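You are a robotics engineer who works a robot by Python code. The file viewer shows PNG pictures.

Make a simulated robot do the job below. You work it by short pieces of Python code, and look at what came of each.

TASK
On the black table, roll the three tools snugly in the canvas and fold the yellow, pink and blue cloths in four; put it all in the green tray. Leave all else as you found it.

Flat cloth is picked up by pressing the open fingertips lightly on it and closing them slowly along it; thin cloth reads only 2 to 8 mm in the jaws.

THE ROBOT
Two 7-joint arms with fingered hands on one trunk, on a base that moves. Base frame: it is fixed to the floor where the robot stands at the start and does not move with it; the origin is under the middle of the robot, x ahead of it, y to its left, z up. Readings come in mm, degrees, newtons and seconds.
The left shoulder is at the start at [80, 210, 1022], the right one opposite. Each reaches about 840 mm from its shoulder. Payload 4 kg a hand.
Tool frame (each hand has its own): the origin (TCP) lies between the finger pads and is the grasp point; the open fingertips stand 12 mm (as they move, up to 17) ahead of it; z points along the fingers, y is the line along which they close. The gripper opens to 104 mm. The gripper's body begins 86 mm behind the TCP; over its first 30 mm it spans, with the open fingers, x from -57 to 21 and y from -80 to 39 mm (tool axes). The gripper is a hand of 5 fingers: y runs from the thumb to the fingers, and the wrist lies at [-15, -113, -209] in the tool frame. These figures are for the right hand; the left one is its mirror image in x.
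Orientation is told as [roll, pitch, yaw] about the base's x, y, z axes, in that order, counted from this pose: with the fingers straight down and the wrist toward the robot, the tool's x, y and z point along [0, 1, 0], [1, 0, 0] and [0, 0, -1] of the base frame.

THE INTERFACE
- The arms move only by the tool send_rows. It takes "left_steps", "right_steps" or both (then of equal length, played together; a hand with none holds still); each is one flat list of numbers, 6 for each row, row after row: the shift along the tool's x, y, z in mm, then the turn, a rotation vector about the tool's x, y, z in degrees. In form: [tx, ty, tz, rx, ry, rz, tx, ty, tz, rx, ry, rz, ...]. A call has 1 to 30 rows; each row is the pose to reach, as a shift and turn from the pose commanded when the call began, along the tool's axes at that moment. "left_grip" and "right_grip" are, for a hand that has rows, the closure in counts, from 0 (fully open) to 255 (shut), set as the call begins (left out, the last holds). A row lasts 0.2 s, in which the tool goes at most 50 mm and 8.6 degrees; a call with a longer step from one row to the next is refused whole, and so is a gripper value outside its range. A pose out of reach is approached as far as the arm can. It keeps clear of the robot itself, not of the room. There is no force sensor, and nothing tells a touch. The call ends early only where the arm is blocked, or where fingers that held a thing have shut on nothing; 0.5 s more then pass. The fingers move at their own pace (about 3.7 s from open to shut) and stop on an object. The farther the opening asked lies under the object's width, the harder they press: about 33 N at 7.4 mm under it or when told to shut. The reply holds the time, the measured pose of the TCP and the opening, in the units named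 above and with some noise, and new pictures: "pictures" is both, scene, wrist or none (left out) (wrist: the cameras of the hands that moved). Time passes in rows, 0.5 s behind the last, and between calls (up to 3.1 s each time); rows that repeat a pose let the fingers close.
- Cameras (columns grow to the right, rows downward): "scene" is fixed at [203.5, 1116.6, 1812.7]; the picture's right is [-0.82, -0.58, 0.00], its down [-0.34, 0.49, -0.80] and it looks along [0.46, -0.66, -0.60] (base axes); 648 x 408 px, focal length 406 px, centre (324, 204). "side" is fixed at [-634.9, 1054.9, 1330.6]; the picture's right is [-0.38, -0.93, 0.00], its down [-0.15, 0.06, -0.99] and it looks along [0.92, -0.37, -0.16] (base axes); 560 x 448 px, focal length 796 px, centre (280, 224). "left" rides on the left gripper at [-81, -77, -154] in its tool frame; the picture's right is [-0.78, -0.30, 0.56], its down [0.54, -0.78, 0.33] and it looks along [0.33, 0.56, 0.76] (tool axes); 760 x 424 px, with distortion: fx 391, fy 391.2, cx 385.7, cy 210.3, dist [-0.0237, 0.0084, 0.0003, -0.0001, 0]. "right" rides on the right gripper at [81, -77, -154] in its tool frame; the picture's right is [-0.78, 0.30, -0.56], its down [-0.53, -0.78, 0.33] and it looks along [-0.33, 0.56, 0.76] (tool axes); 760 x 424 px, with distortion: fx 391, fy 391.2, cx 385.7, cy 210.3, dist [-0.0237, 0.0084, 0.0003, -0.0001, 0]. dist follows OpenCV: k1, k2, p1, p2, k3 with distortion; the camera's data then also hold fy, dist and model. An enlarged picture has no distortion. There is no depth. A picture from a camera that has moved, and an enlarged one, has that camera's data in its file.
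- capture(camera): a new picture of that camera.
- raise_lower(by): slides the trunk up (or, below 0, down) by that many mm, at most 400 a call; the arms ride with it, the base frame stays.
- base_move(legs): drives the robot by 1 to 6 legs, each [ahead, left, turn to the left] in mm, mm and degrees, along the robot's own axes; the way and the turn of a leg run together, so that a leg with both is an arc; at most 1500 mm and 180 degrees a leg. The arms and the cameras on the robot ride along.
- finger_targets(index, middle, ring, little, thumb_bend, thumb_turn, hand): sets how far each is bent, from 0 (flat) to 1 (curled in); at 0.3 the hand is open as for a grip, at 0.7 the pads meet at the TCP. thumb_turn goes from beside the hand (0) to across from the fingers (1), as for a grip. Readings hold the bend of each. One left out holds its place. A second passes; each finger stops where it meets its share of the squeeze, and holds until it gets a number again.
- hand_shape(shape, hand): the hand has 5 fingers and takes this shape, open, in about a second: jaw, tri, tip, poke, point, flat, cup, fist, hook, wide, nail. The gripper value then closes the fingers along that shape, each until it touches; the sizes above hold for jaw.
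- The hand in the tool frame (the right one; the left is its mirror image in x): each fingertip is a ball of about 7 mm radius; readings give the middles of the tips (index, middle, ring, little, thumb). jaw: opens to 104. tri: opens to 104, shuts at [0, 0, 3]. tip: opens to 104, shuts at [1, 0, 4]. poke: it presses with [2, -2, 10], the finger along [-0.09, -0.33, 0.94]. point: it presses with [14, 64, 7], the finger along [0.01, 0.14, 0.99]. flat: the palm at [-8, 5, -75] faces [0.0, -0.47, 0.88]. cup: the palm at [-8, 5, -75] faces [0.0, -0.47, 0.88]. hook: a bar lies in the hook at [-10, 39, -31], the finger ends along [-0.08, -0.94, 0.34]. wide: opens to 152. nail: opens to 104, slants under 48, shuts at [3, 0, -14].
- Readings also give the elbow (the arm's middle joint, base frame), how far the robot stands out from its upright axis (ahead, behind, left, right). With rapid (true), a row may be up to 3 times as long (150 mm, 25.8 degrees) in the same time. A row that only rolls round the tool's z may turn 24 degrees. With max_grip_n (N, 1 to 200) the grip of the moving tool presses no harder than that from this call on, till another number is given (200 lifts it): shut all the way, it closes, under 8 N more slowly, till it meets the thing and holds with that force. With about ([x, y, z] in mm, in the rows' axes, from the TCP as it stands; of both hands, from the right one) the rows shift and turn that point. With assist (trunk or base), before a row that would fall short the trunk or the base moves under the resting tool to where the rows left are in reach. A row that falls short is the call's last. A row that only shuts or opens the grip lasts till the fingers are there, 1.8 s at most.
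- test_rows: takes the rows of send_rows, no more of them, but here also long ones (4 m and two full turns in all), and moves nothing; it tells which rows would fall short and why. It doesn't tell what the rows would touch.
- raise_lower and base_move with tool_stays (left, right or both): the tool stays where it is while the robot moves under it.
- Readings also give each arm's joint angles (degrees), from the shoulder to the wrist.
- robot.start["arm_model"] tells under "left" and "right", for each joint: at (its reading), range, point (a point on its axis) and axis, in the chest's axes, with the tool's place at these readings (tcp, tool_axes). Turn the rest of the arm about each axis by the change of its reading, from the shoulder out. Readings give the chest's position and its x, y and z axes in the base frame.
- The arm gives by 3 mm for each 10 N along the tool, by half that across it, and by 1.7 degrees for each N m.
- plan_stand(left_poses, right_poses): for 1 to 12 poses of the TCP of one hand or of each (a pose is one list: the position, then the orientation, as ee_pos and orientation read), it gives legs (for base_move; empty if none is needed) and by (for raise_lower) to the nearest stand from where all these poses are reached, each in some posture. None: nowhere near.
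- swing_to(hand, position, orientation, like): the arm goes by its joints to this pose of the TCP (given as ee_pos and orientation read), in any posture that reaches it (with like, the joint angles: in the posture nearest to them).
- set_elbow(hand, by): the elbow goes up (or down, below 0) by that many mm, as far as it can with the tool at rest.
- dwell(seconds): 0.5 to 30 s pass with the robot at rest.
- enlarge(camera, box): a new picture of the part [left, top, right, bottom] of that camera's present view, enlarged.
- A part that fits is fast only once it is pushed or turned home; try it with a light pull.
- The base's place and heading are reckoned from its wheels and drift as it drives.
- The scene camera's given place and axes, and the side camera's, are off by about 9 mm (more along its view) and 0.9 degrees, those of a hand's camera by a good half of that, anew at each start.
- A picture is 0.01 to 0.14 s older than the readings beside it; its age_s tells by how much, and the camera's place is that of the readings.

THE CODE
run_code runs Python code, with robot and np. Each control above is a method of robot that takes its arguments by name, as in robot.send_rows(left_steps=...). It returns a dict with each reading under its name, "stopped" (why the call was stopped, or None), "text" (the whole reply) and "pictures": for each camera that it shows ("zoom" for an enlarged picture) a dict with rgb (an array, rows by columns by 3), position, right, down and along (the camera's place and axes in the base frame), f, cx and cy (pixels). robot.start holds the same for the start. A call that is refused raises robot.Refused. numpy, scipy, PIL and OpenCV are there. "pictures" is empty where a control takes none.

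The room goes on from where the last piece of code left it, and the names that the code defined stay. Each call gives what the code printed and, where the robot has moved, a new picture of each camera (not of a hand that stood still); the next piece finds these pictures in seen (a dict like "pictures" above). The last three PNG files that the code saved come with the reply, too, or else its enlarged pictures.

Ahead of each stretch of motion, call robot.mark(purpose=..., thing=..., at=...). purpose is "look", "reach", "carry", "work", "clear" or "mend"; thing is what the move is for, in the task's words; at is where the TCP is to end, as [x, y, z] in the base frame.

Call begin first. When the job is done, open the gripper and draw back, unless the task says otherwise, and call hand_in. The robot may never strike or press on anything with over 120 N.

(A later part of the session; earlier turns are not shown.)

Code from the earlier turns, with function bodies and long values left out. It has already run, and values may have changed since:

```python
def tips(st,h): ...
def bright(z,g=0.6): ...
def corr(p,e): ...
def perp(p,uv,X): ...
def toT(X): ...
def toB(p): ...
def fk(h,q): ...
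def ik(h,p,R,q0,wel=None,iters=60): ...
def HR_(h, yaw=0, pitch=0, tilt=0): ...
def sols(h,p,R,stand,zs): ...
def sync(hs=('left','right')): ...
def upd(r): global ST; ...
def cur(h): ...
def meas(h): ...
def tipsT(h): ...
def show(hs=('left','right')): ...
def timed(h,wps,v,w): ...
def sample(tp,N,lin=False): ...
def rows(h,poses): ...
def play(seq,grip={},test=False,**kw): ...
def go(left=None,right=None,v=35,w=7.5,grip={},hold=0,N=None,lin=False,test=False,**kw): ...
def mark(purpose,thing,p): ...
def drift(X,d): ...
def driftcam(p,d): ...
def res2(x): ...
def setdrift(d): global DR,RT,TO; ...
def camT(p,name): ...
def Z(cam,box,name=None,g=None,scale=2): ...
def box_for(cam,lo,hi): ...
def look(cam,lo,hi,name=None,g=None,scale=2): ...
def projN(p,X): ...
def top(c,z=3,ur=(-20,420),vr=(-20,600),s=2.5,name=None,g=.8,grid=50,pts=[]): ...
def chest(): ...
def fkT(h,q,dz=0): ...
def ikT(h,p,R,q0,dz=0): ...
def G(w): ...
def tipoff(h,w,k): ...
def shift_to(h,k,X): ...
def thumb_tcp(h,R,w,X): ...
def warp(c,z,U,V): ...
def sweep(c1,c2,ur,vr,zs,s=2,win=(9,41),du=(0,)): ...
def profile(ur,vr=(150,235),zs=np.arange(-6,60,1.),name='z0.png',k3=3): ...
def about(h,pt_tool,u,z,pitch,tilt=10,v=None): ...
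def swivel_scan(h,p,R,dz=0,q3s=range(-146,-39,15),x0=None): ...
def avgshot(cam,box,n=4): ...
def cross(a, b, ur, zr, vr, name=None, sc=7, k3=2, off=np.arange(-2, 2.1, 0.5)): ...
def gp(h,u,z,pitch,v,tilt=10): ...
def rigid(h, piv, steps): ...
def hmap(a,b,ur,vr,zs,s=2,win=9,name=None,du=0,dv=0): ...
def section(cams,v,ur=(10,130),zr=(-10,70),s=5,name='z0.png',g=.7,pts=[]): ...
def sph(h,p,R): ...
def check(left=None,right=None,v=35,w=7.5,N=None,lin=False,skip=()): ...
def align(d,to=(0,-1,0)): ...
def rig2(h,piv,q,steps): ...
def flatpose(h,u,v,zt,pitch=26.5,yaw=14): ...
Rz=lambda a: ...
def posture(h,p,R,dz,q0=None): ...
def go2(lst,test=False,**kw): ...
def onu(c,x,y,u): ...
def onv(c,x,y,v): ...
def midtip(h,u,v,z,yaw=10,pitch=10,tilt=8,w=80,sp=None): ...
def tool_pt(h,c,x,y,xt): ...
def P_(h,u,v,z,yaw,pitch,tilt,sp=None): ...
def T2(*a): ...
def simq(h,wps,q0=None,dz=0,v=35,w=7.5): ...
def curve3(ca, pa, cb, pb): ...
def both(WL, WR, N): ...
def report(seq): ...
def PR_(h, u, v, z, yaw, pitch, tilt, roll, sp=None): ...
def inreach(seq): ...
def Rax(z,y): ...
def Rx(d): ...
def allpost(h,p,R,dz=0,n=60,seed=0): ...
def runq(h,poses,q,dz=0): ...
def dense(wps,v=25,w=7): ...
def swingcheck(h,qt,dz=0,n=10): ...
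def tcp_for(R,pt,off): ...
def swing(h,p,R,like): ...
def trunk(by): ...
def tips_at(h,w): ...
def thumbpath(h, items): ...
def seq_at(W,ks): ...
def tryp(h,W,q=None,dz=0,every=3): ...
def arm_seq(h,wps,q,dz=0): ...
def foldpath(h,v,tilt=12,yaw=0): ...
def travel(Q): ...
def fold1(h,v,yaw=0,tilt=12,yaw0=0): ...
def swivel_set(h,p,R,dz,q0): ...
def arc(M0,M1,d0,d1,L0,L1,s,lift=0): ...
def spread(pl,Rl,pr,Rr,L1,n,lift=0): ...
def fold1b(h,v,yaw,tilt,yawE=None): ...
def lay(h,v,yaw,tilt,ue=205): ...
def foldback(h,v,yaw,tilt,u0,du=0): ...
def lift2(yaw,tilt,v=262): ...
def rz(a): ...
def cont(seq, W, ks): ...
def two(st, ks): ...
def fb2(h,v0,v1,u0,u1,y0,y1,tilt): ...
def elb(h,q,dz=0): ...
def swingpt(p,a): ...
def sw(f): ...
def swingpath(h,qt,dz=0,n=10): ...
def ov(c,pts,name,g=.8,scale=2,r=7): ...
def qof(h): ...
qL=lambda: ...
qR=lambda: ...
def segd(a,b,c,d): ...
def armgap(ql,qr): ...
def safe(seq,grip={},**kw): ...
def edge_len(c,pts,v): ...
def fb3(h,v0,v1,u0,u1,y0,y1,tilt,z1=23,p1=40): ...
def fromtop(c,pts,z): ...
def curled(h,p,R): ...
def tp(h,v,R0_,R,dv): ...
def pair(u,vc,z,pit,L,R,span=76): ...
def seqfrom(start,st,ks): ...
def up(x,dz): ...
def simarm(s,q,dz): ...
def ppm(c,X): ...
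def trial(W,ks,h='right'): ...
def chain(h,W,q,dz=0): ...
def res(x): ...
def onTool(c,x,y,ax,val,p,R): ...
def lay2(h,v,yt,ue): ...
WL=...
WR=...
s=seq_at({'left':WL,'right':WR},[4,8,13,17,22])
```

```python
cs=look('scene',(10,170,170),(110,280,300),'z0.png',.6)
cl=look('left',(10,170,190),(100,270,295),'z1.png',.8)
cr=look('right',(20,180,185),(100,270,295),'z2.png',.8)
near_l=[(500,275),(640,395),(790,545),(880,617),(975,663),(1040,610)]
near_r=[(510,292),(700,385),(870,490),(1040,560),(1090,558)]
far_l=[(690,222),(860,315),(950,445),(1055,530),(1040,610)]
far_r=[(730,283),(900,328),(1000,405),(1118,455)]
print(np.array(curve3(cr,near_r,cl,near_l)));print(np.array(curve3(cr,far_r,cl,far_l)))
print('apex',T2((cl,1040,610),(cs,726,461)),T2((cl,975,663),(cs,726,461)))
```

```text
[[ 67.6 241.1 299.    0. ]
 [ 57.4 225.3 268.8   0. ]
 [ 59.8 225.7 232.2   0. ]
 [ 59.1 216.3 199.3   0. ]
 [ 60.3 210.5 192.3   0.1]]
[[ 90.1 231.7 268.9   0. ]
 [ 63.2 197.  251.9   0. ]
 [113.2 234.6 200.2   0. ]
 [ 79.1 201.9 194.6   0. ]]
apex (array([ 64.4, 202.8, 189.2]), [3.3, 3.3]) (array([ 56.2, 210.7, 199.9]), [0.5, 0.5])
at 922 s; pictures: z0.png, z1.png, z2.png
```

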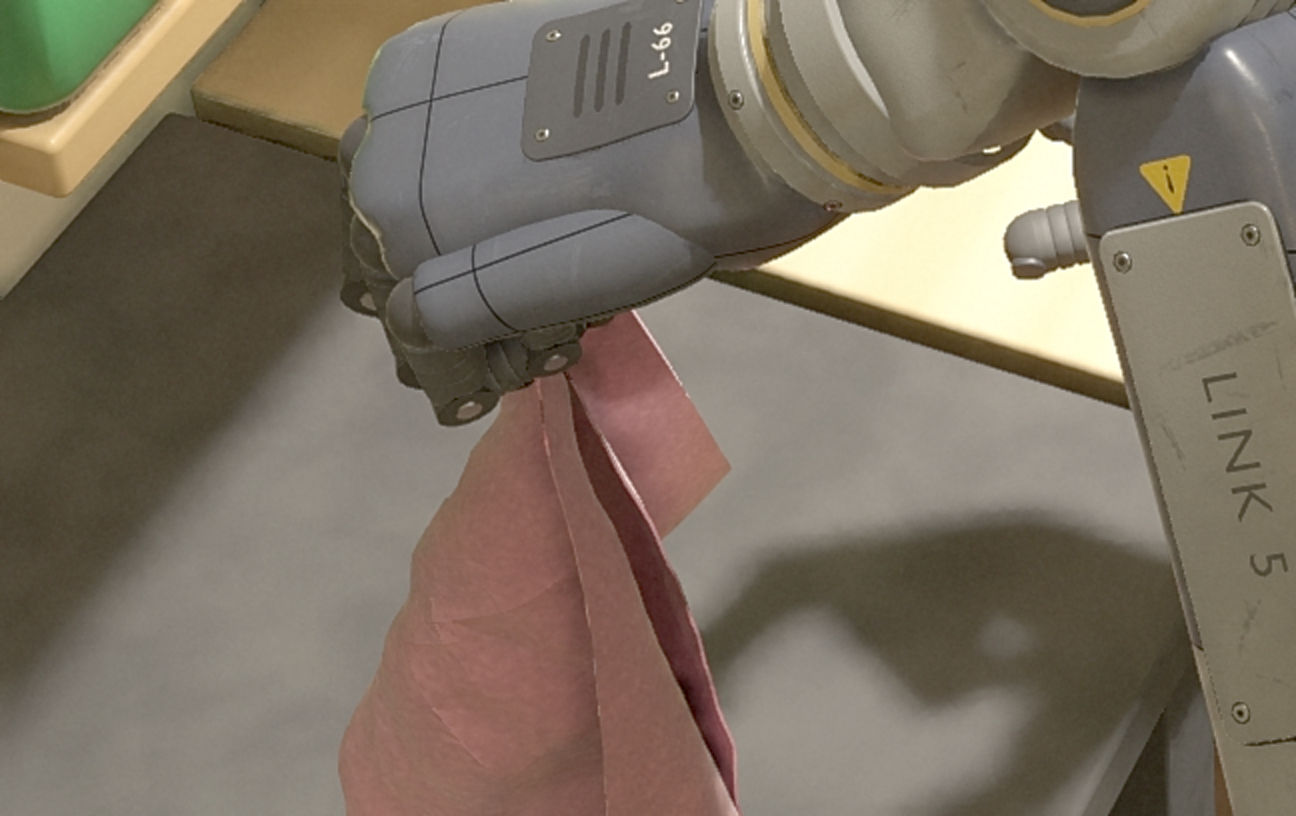

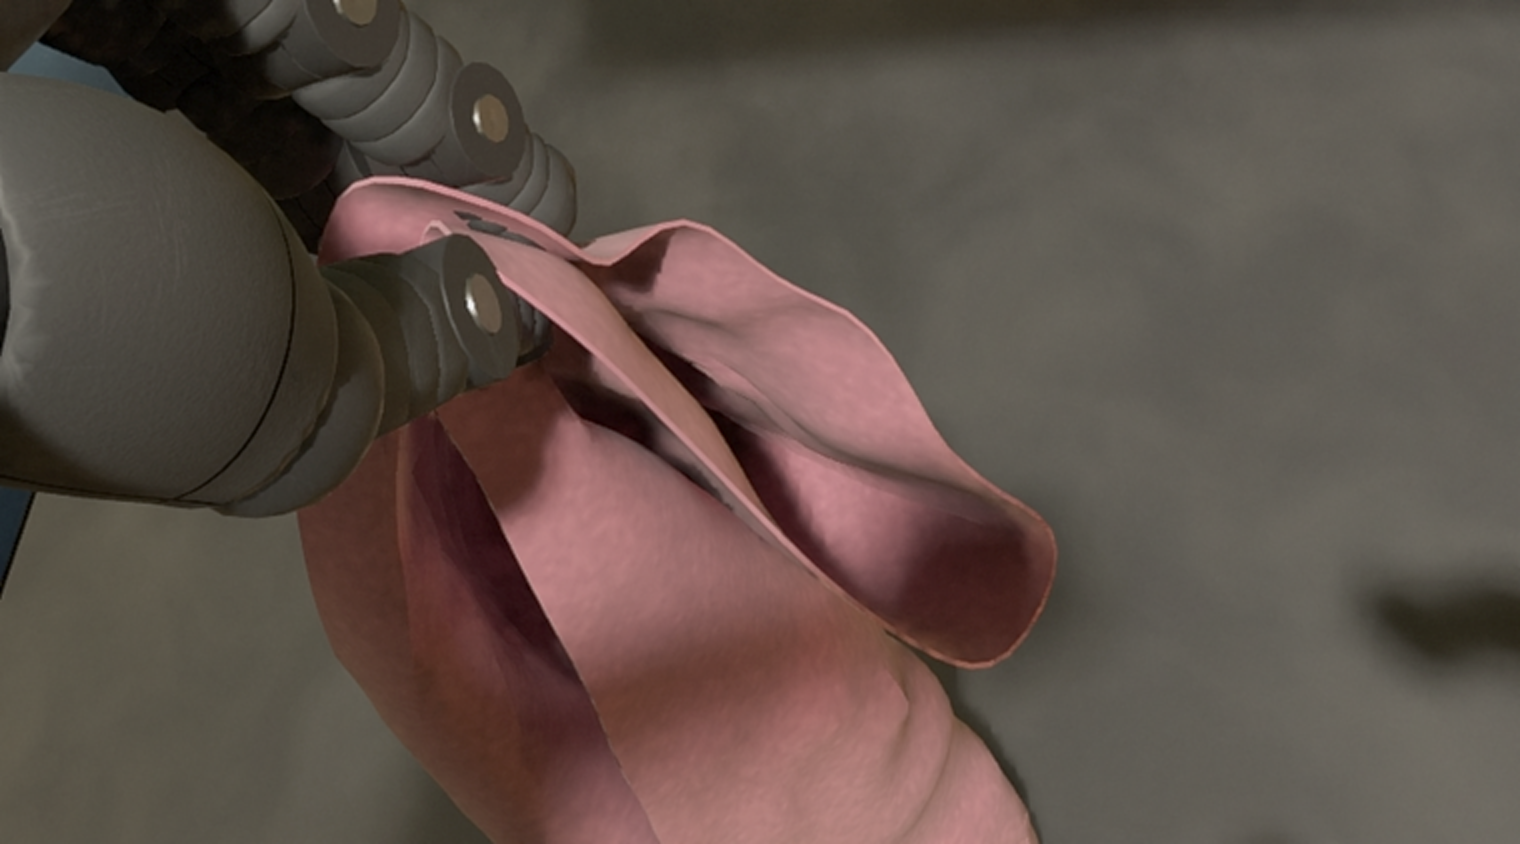

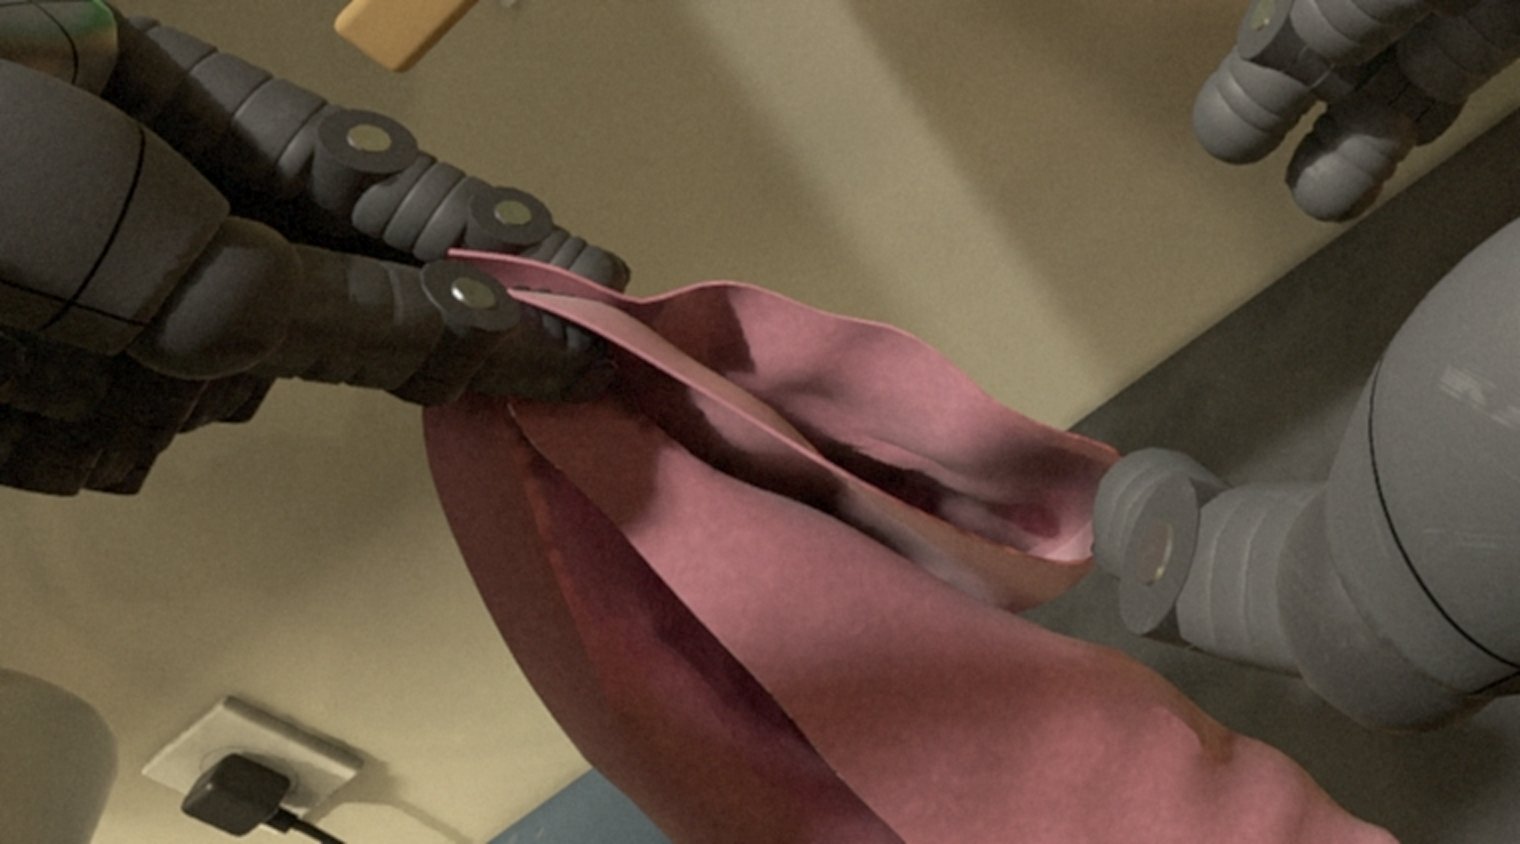

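```python
print('pleat',np.array(curve3(cr,[(650,420),(720,470),(780,497),(900,560),(1000,612),(1130,660),(1260,745),(1400,840)],cl,[(550,375),(585,420),(700,480),(820,580),(890,635),(935,680),(960,720),(1000,770),(1035,830)])))
print('fold',np.array(curve3(cs,[(726,466),(700,495),(665,533)],cr,[(1090,560),(1060,590),(1010,612)])))
print('outer hem',np.array(curve3(cr,[(515,420),(620,530),(760,680),(900,835)],cl,[(435,410),(490,500),(570,660),(660,840)])))
Rr=HR_('right',-34,4,90);print(Rr.round(2))
pq=np.array([78,221,203.])
tp=[pq+Rr@t for t in tips_at('right',37)];print(np.round(tp))
pts=[(pq,(255,255,255))]+[(t,c) for t,c in zip(tp,[(255,0,0),(0,255,0),(0,160,255)])]
ov(cl,pts,'z1.png');ov(cs,pts,'z0.png',.6);ov(cr,pts,'z2.png')
```

```text
pleat [[ 71.3 251.2 264.6   0. ]
 [ 72.  252.8 248.    0. ]
 [ 74.4 252.7 234.7   0.1]
 [ 82.6 257.4 202.    0.1]
 [ 85.6 257.  174.4   0. ]
 [ 73.1 236.4 154.7   0. ]
 [ 83.9 245.2 101.7   0. ]
 [ 99.2 258.8  27.2   0. ]]
fold [[ 57.4 208.1 194.4   0.2]
 [ 61.  215.7 190.5   0. ]
 [ 65.  226.8 186.8   0. ]]
outer hem [[ 59.2 255.8 284.1   0.5]
 [ 54.1 258.2 258.6   0. ]
 [ 44.4 260.4 223.2   0. ]
 [ 31.1 259.9 187.7   0. ]]
[[-0.1  0.8  0.6]
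 [ 0.  -0.6  0.8]
 [ 1.   0.1 -0. ]]
[[101. 210. 214.]
 [102. 210. 196.]
 [ 58. 238. 201.]]
at 922 s; pictures: z1.png, z0.png, z2.png
```

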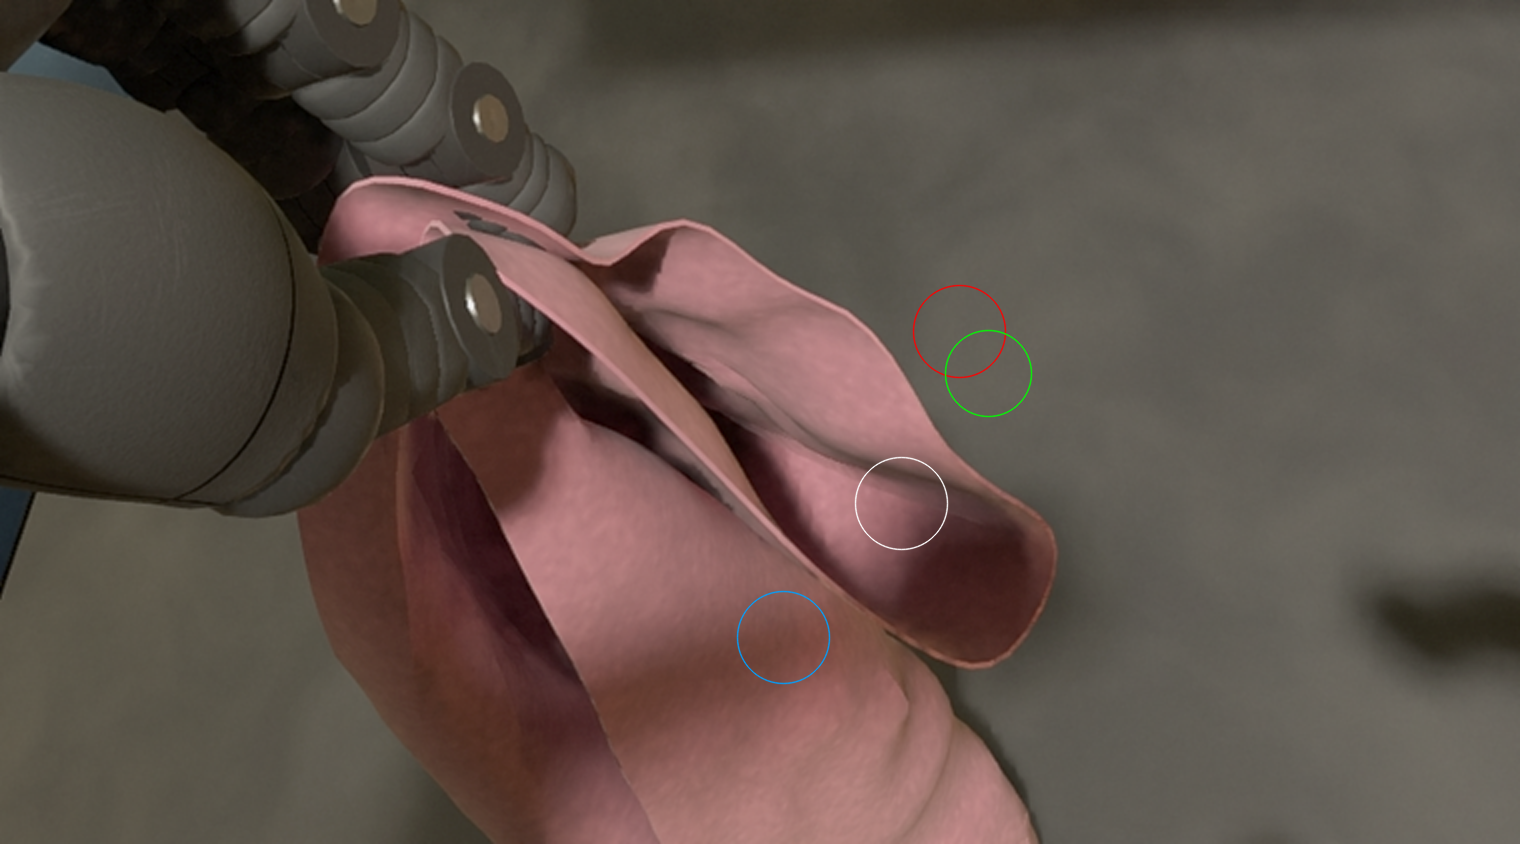

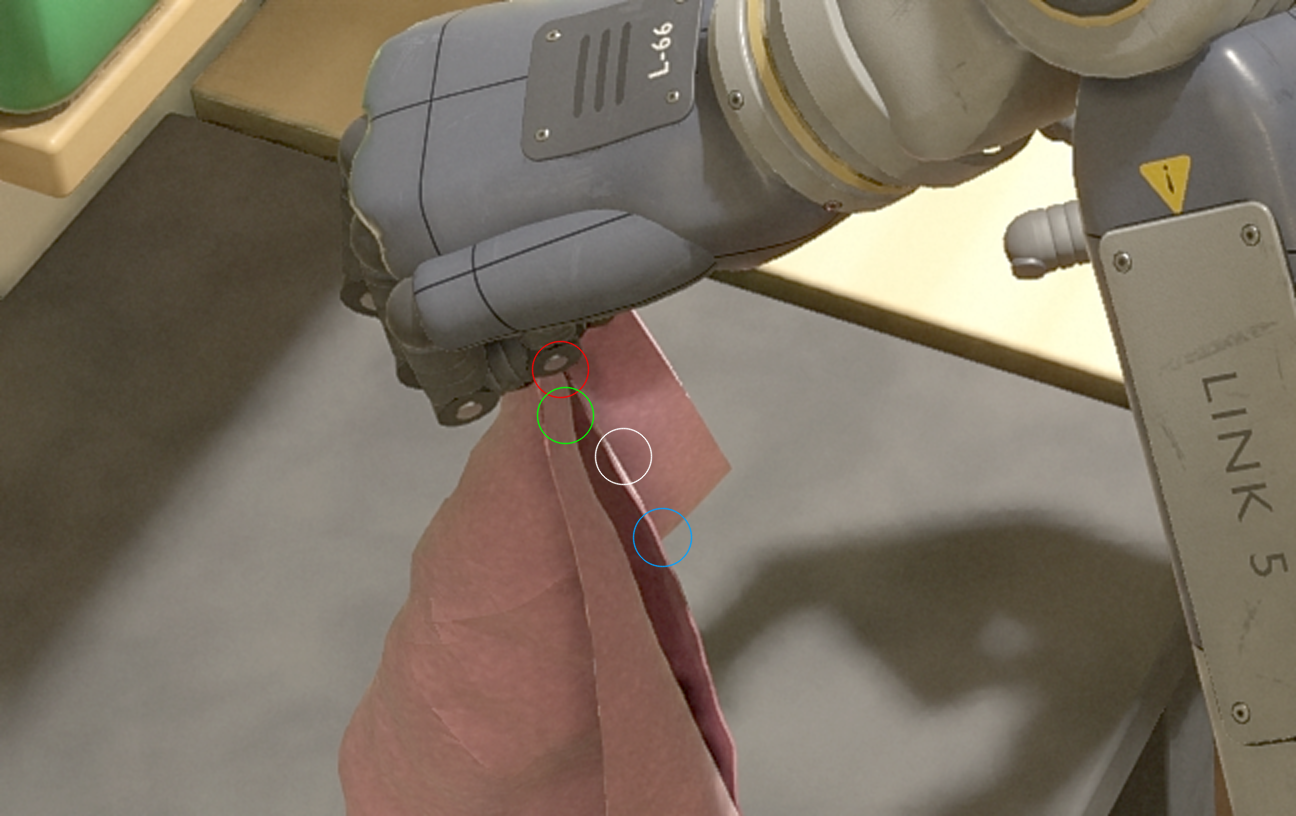

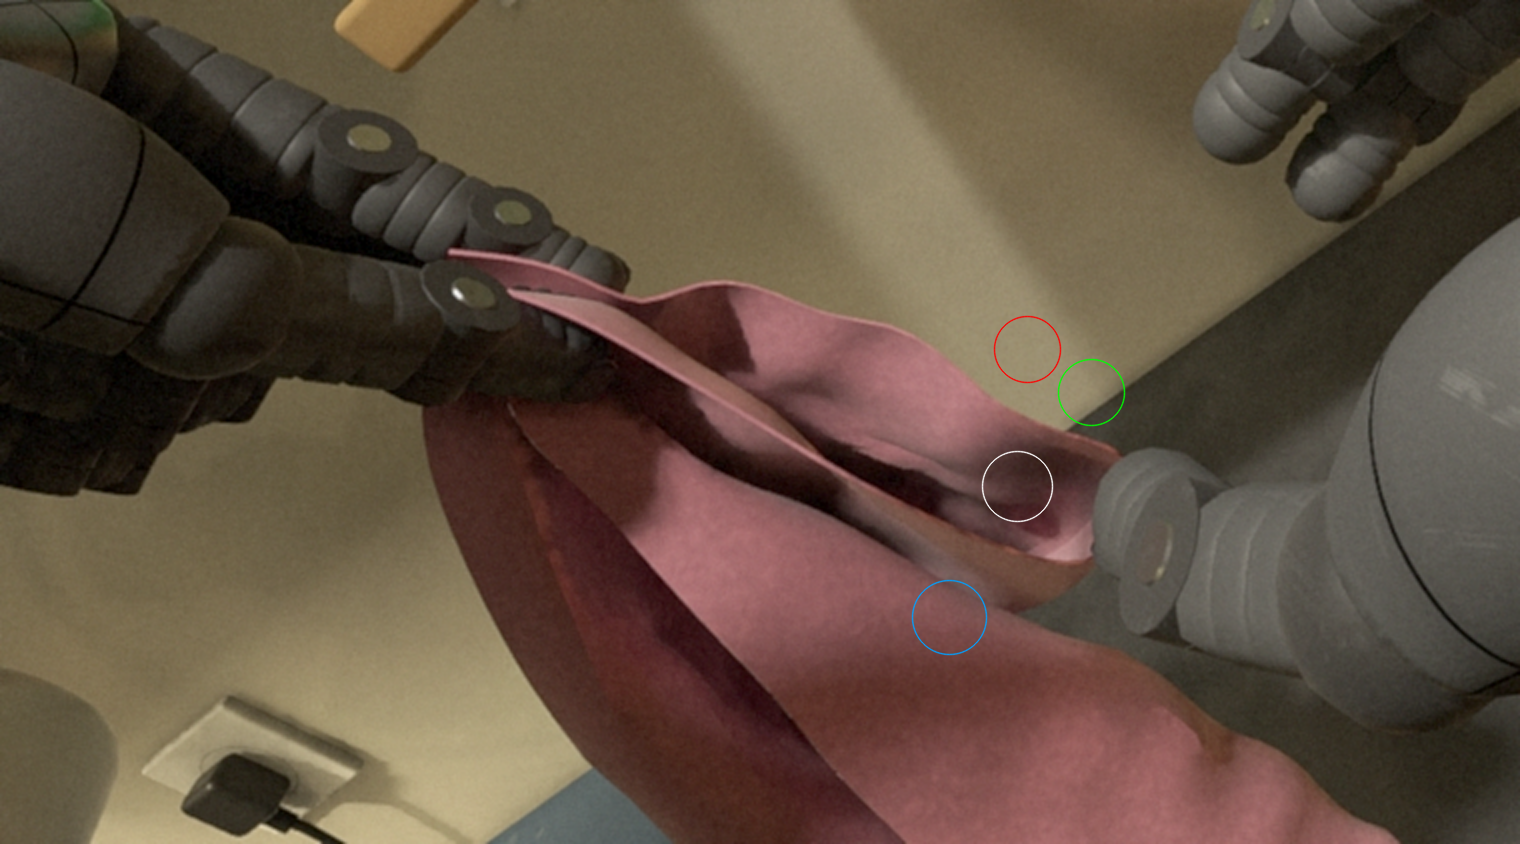

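```python
pq2=np.array([78.5,221,202.5])
s=seq_at({'right':[(pq2-45*Rr[:,2],Rr),(pq2,Rr)]},[4,8]);print(inreach(s))
m=runq('right',s['right'],qR());print(m[:4],m[4][-1].round())
mark('reach','pink cloth: fold corner of the strip',pq2)
safe(s)
cs=look('scene',(10,170,170),(110,280,300),'z0.png',.6)
cl=look('left',(10,170,190),(100,270,295),'z1.png',.8)
cr=look('right',(40,190,180),(100,270,295),'z2.png',.8)
show()
```

```text
True
(25, np.float64(0.0), 60, 7) [ 39. -34. -39.  93. 128. -29. -66.]
left t 924.9 pos [ 77.7 256.8 287.9] err [ 1.7  0.8 -0.1] rot err [-0.3  0.1  0.2] open 0.0 elbow [-219.  377.  228.] q [ -39.   15.   -5.  122.  -40. -102.   52.]
right t 924.9 pos [ 78.7 220.1 201.9] err [ 0.2 -0.9 -0.6] rot err [-0.1 -0.   0.1] open 42.0 elbow [-414.   62.  272.] q [ 29. -30. -36.  93. 141. -25. -75.]
at 925 s; pictures: scene, right, side, z0.png, z1.png, z2.png
```

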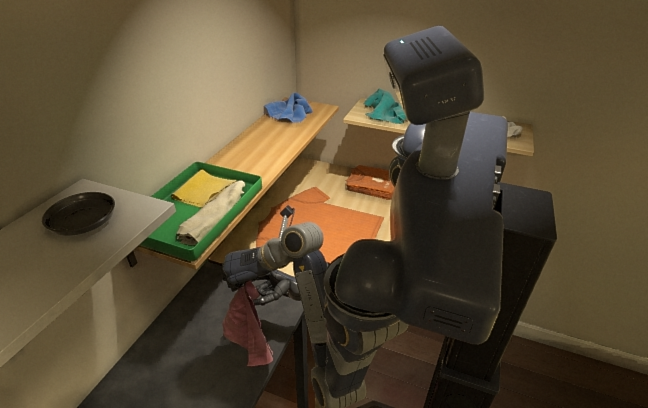

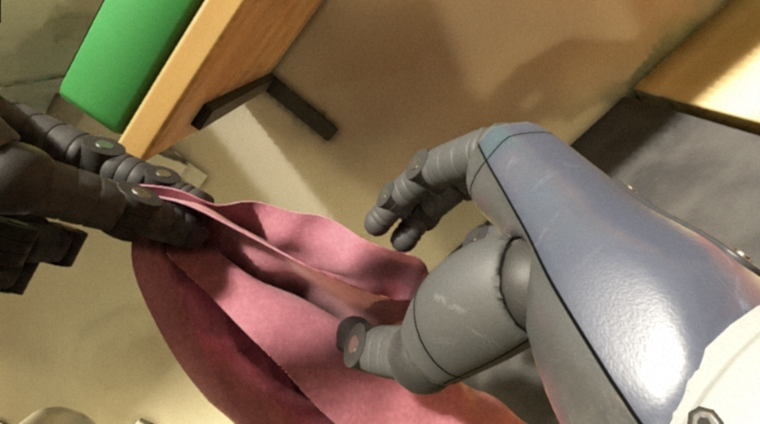

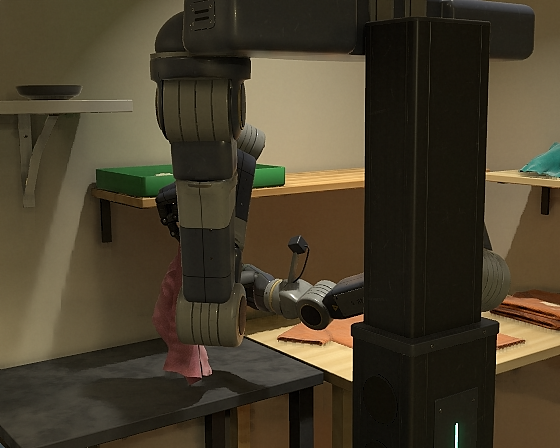

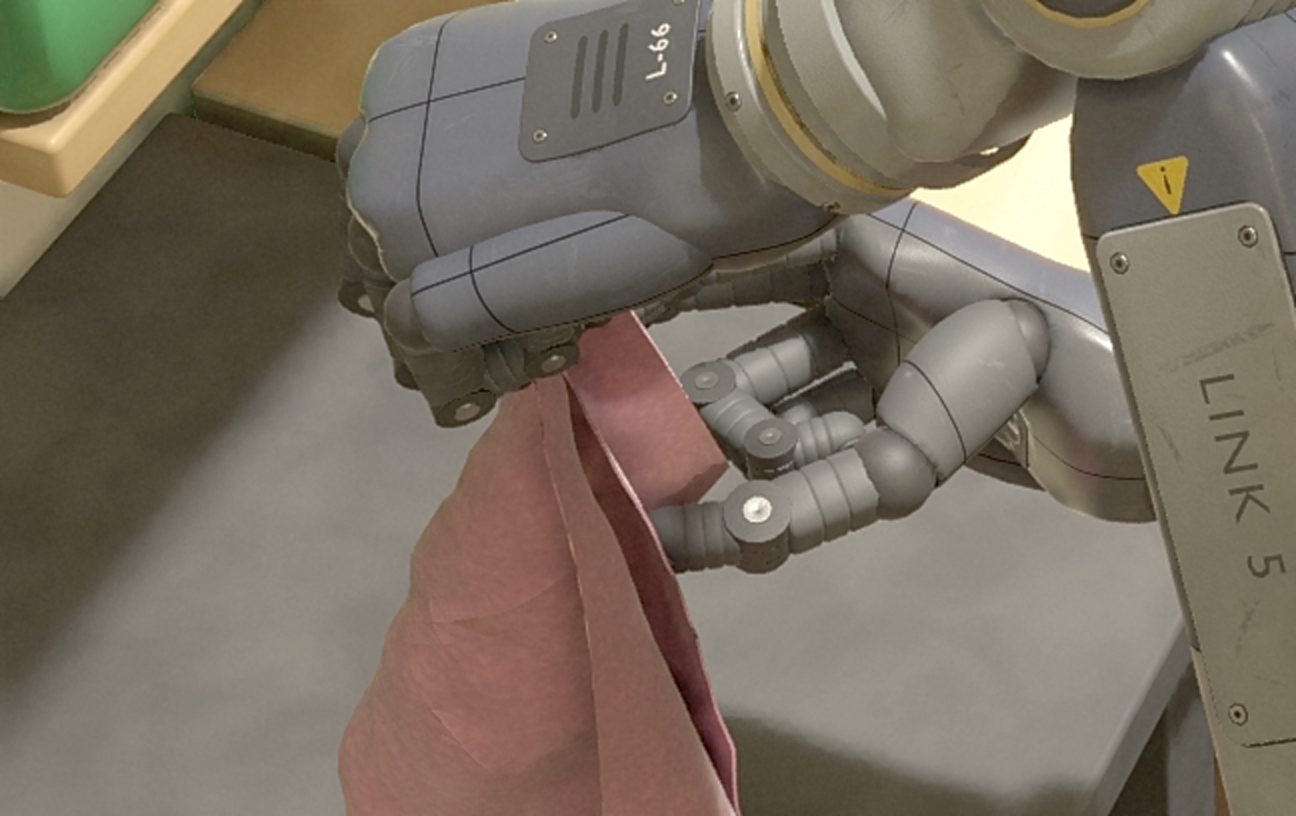

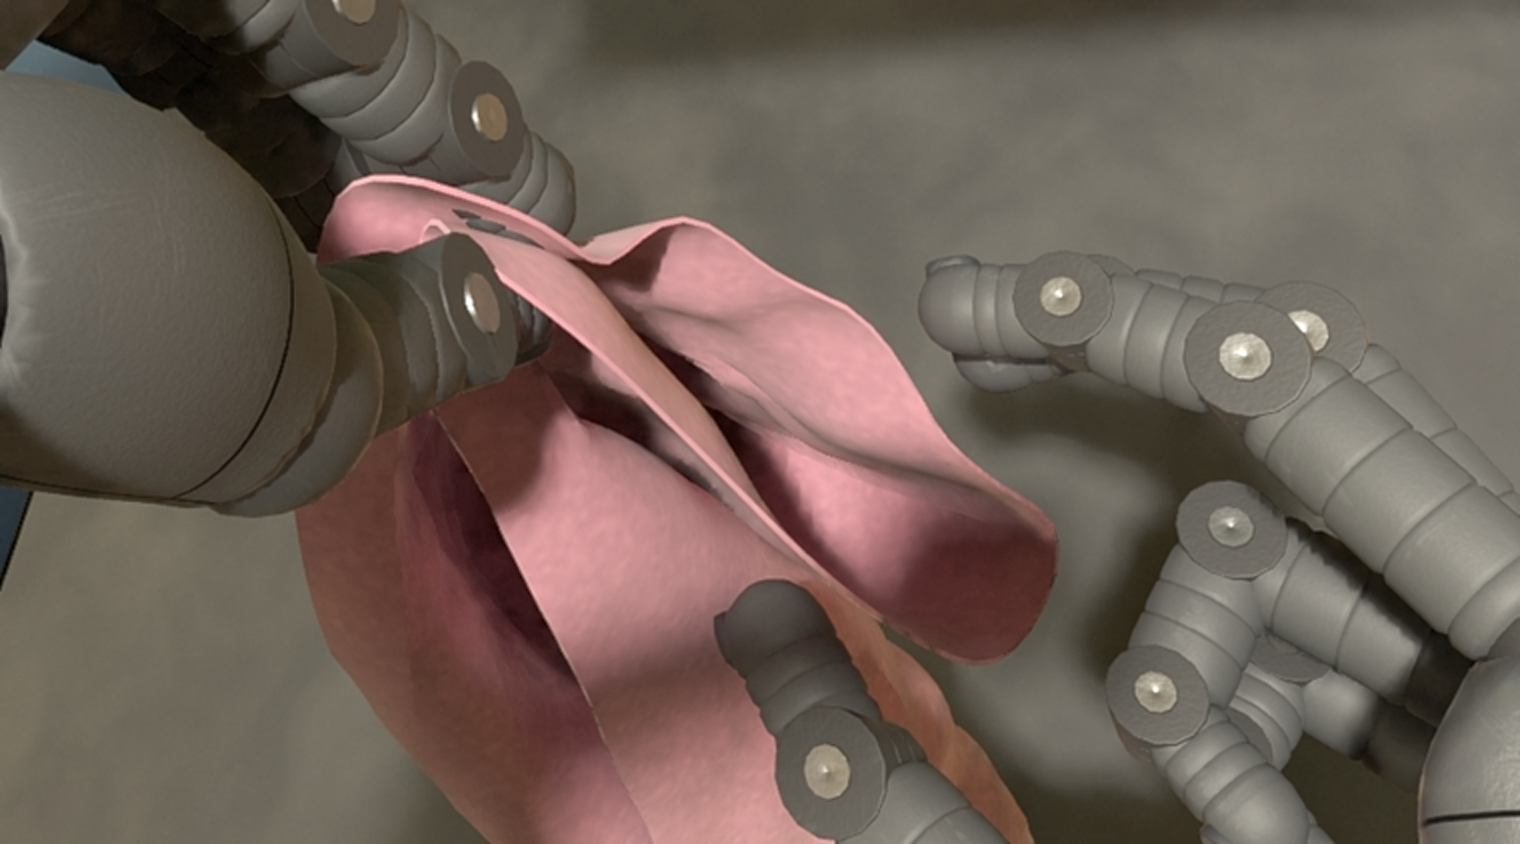

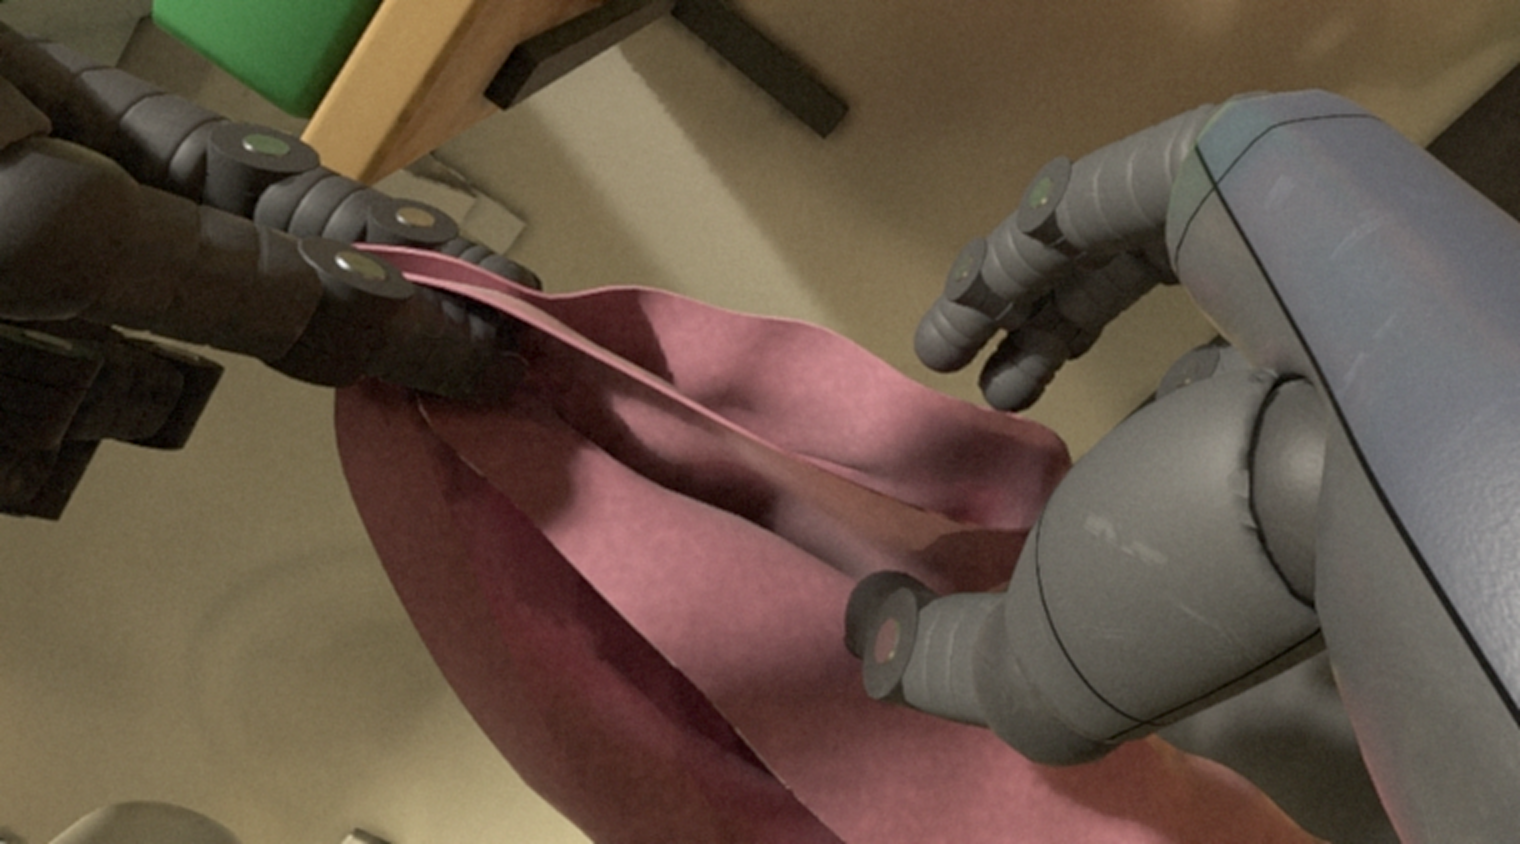

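```python
s=seq_at({'right':[(pq2+3*Rr[:,2],Rr)]},[2]);s['right']+=[s['right'][-1]]
safe(s,{'right':255},max_grip_n=20);show();print(np.linalg.norm(cur('left')[0]-cur('right')[0]))
cs=look('scene',(10,170,170),(110,280,300),'z0.png',.6)
cl=look('left',(10,170,200),(100,270,295),'z1.png',.8)
cr=look('right',(40,190,180),(100,270,295),'z2.png',.8)
```

```text
left t 926.0 pos [ 77.7 256.8 287.9] err [ 1.7  0.8 -0.1] rot err [-0.3  0.1  0.2] open 0.0 elbow [-219.  377.  228.] q [ -39.   15.   -5.  122.  -40. -102.   52.]
right t 926.0 pos [ 80.3 222.8 201.9] err [ 0.2 -0.7 -0.6] rot err [-0.1 -0.   0.2] open 17.8 elbow [-413.   64.  271.] q [ 30. -30. -37.  92. 141. -25. -75.]
91.56849896834336
at 927 s; pictures: scene, right, side, z0.png, z1.png, z2.png
```

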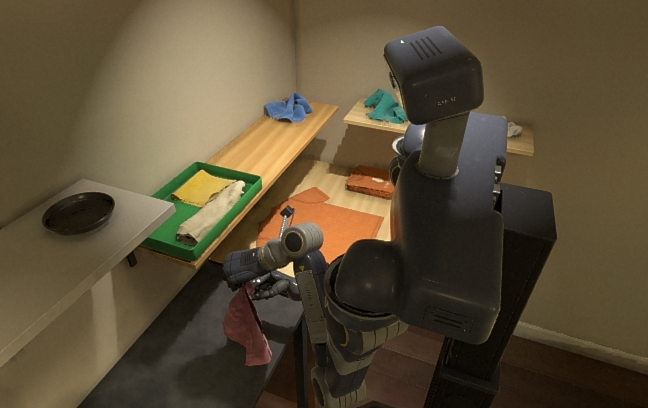

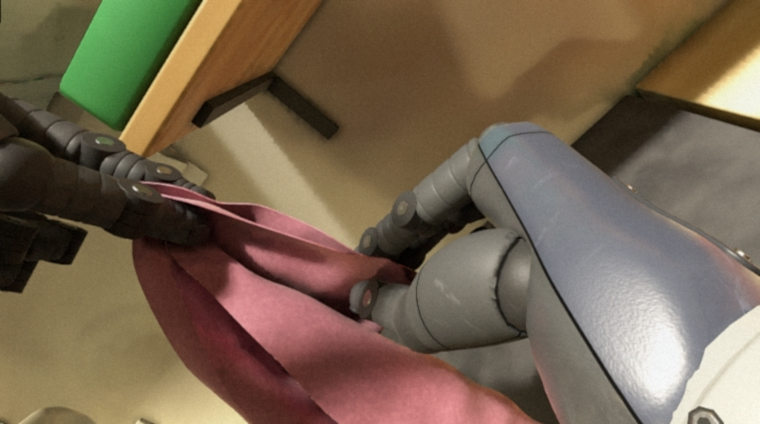

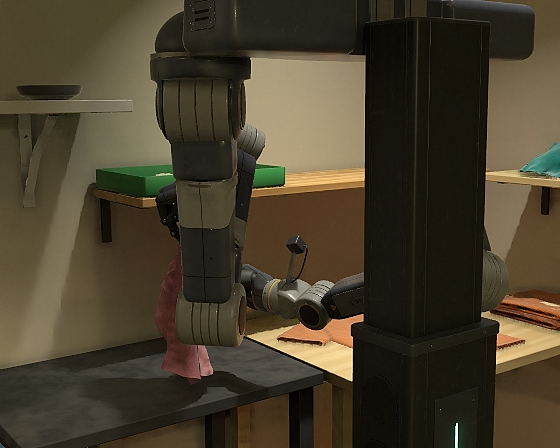

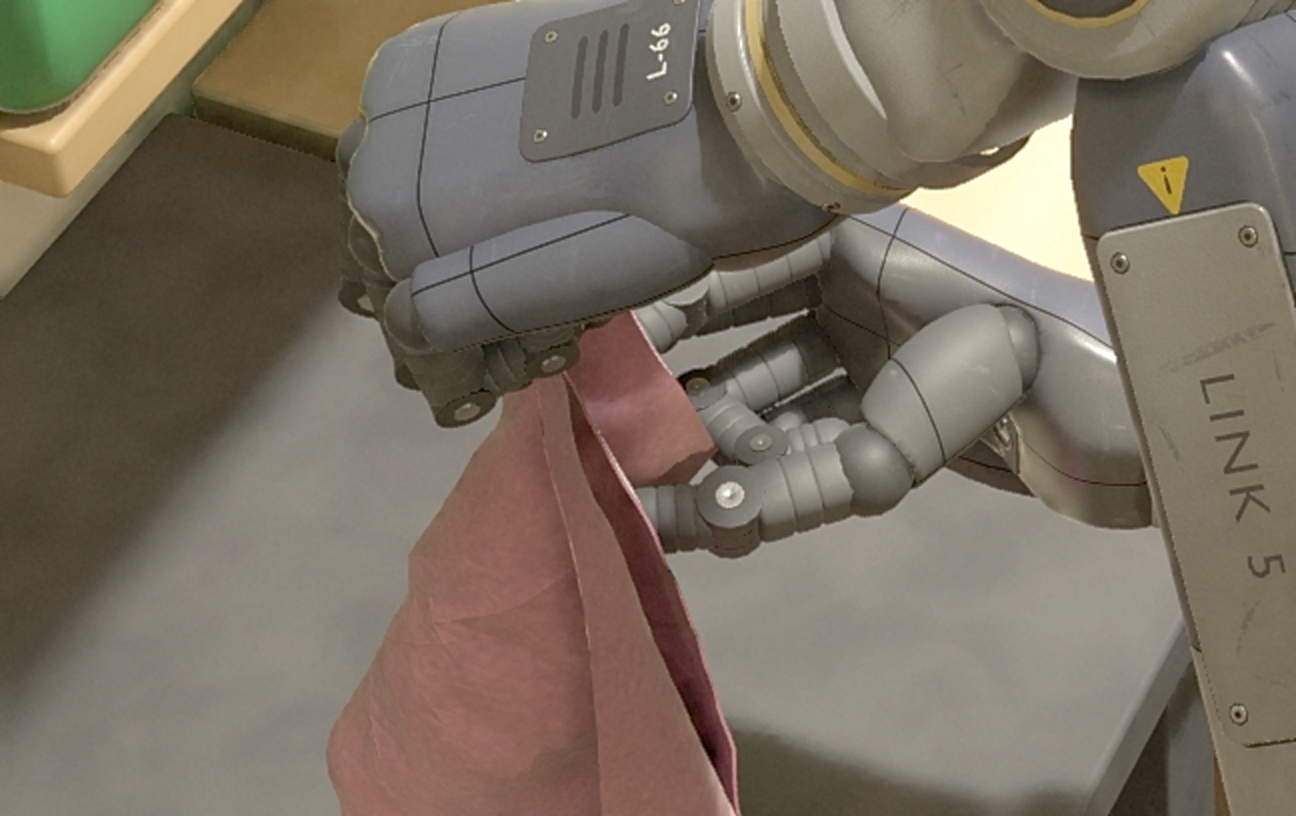

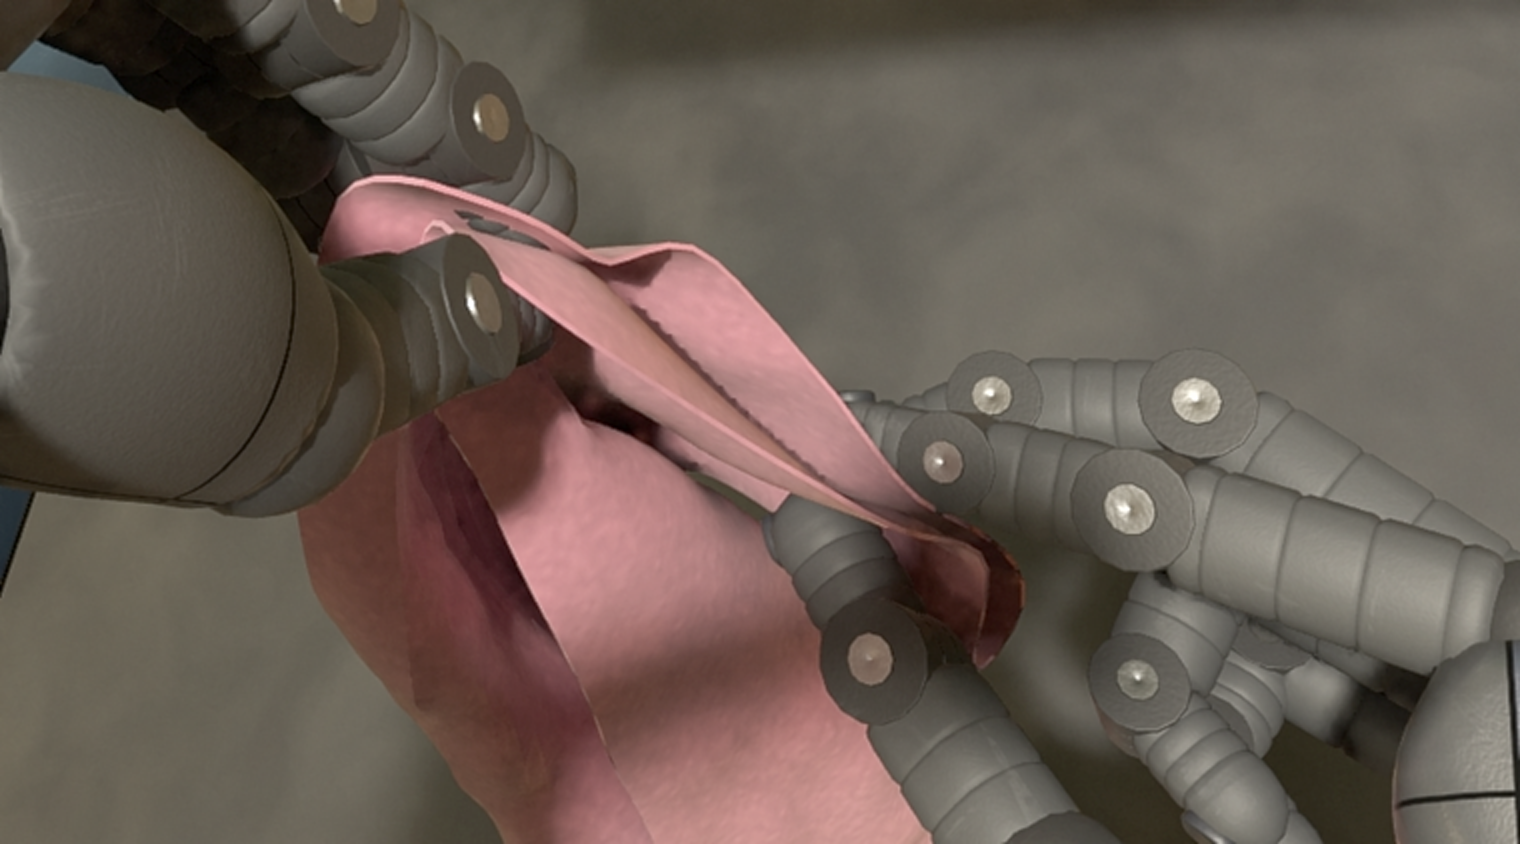

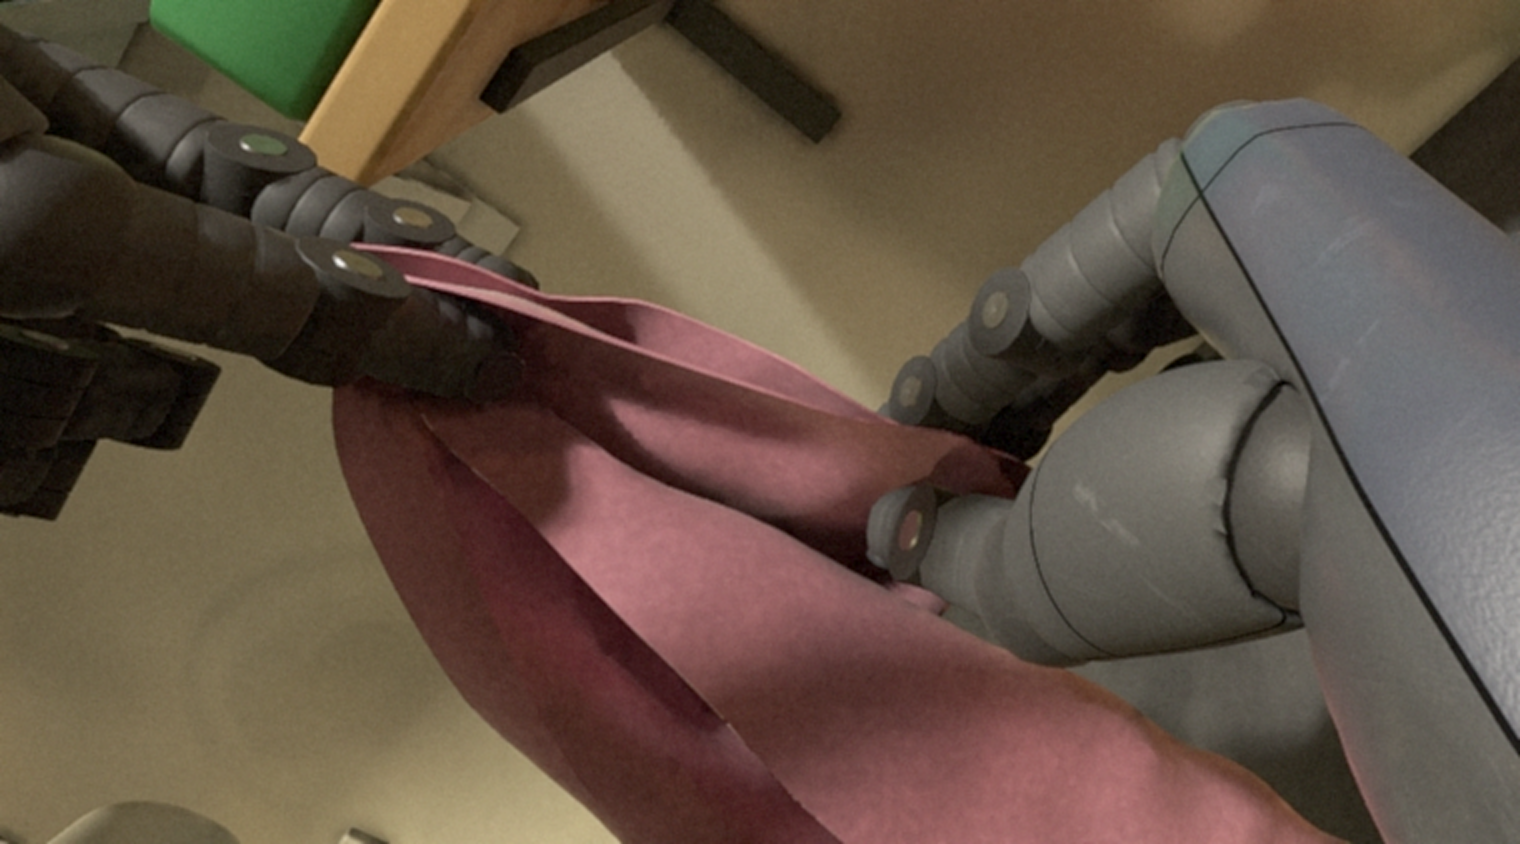

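```python
cl=look('left',(10,170,200),(100,270,295),'z1.png',.8)
cr=look('right',(40,190,180),(100,270,295),'z2.png',.8)
r=robot.capture(camera='scene');print(r['text'][:900])
st=[(P_('left',74,266,285,-10,14,30),P_('right',80,202,220,0,12,82)),
    (P_('left',52,280,277,0,17,42),P_('right',58,192,253,10,14,58)),
    (P_('left',24,285,270,4,18,44),P_('right',25,193,270,10,17,40)),
    (P_('left',-28,285,258,4,19,44),P_('right',-28,193,258,6,19,32)),
    (P_('left',-46,285,222,4,16,44),P_('right',-46,193,222,4,16,31))]
s=two(st,[5,9,12,16,20]);report(s);m=runq('right',s['right'],qR());print(m[:4],m[4][-1].round(),np.array(m[4])[:,5].max(),inreach(s))
```

```text
taken
rows 20 span 91 93 {'hands': (73, 19, (12, 12))}
(8, np.float64(0.0), 125, 14) [ -2. -42. -22. 135.   6. -37.  11.] -24.635971559221947 True
at 928 s; pictures: scene, side, z1.png, z2.png
```

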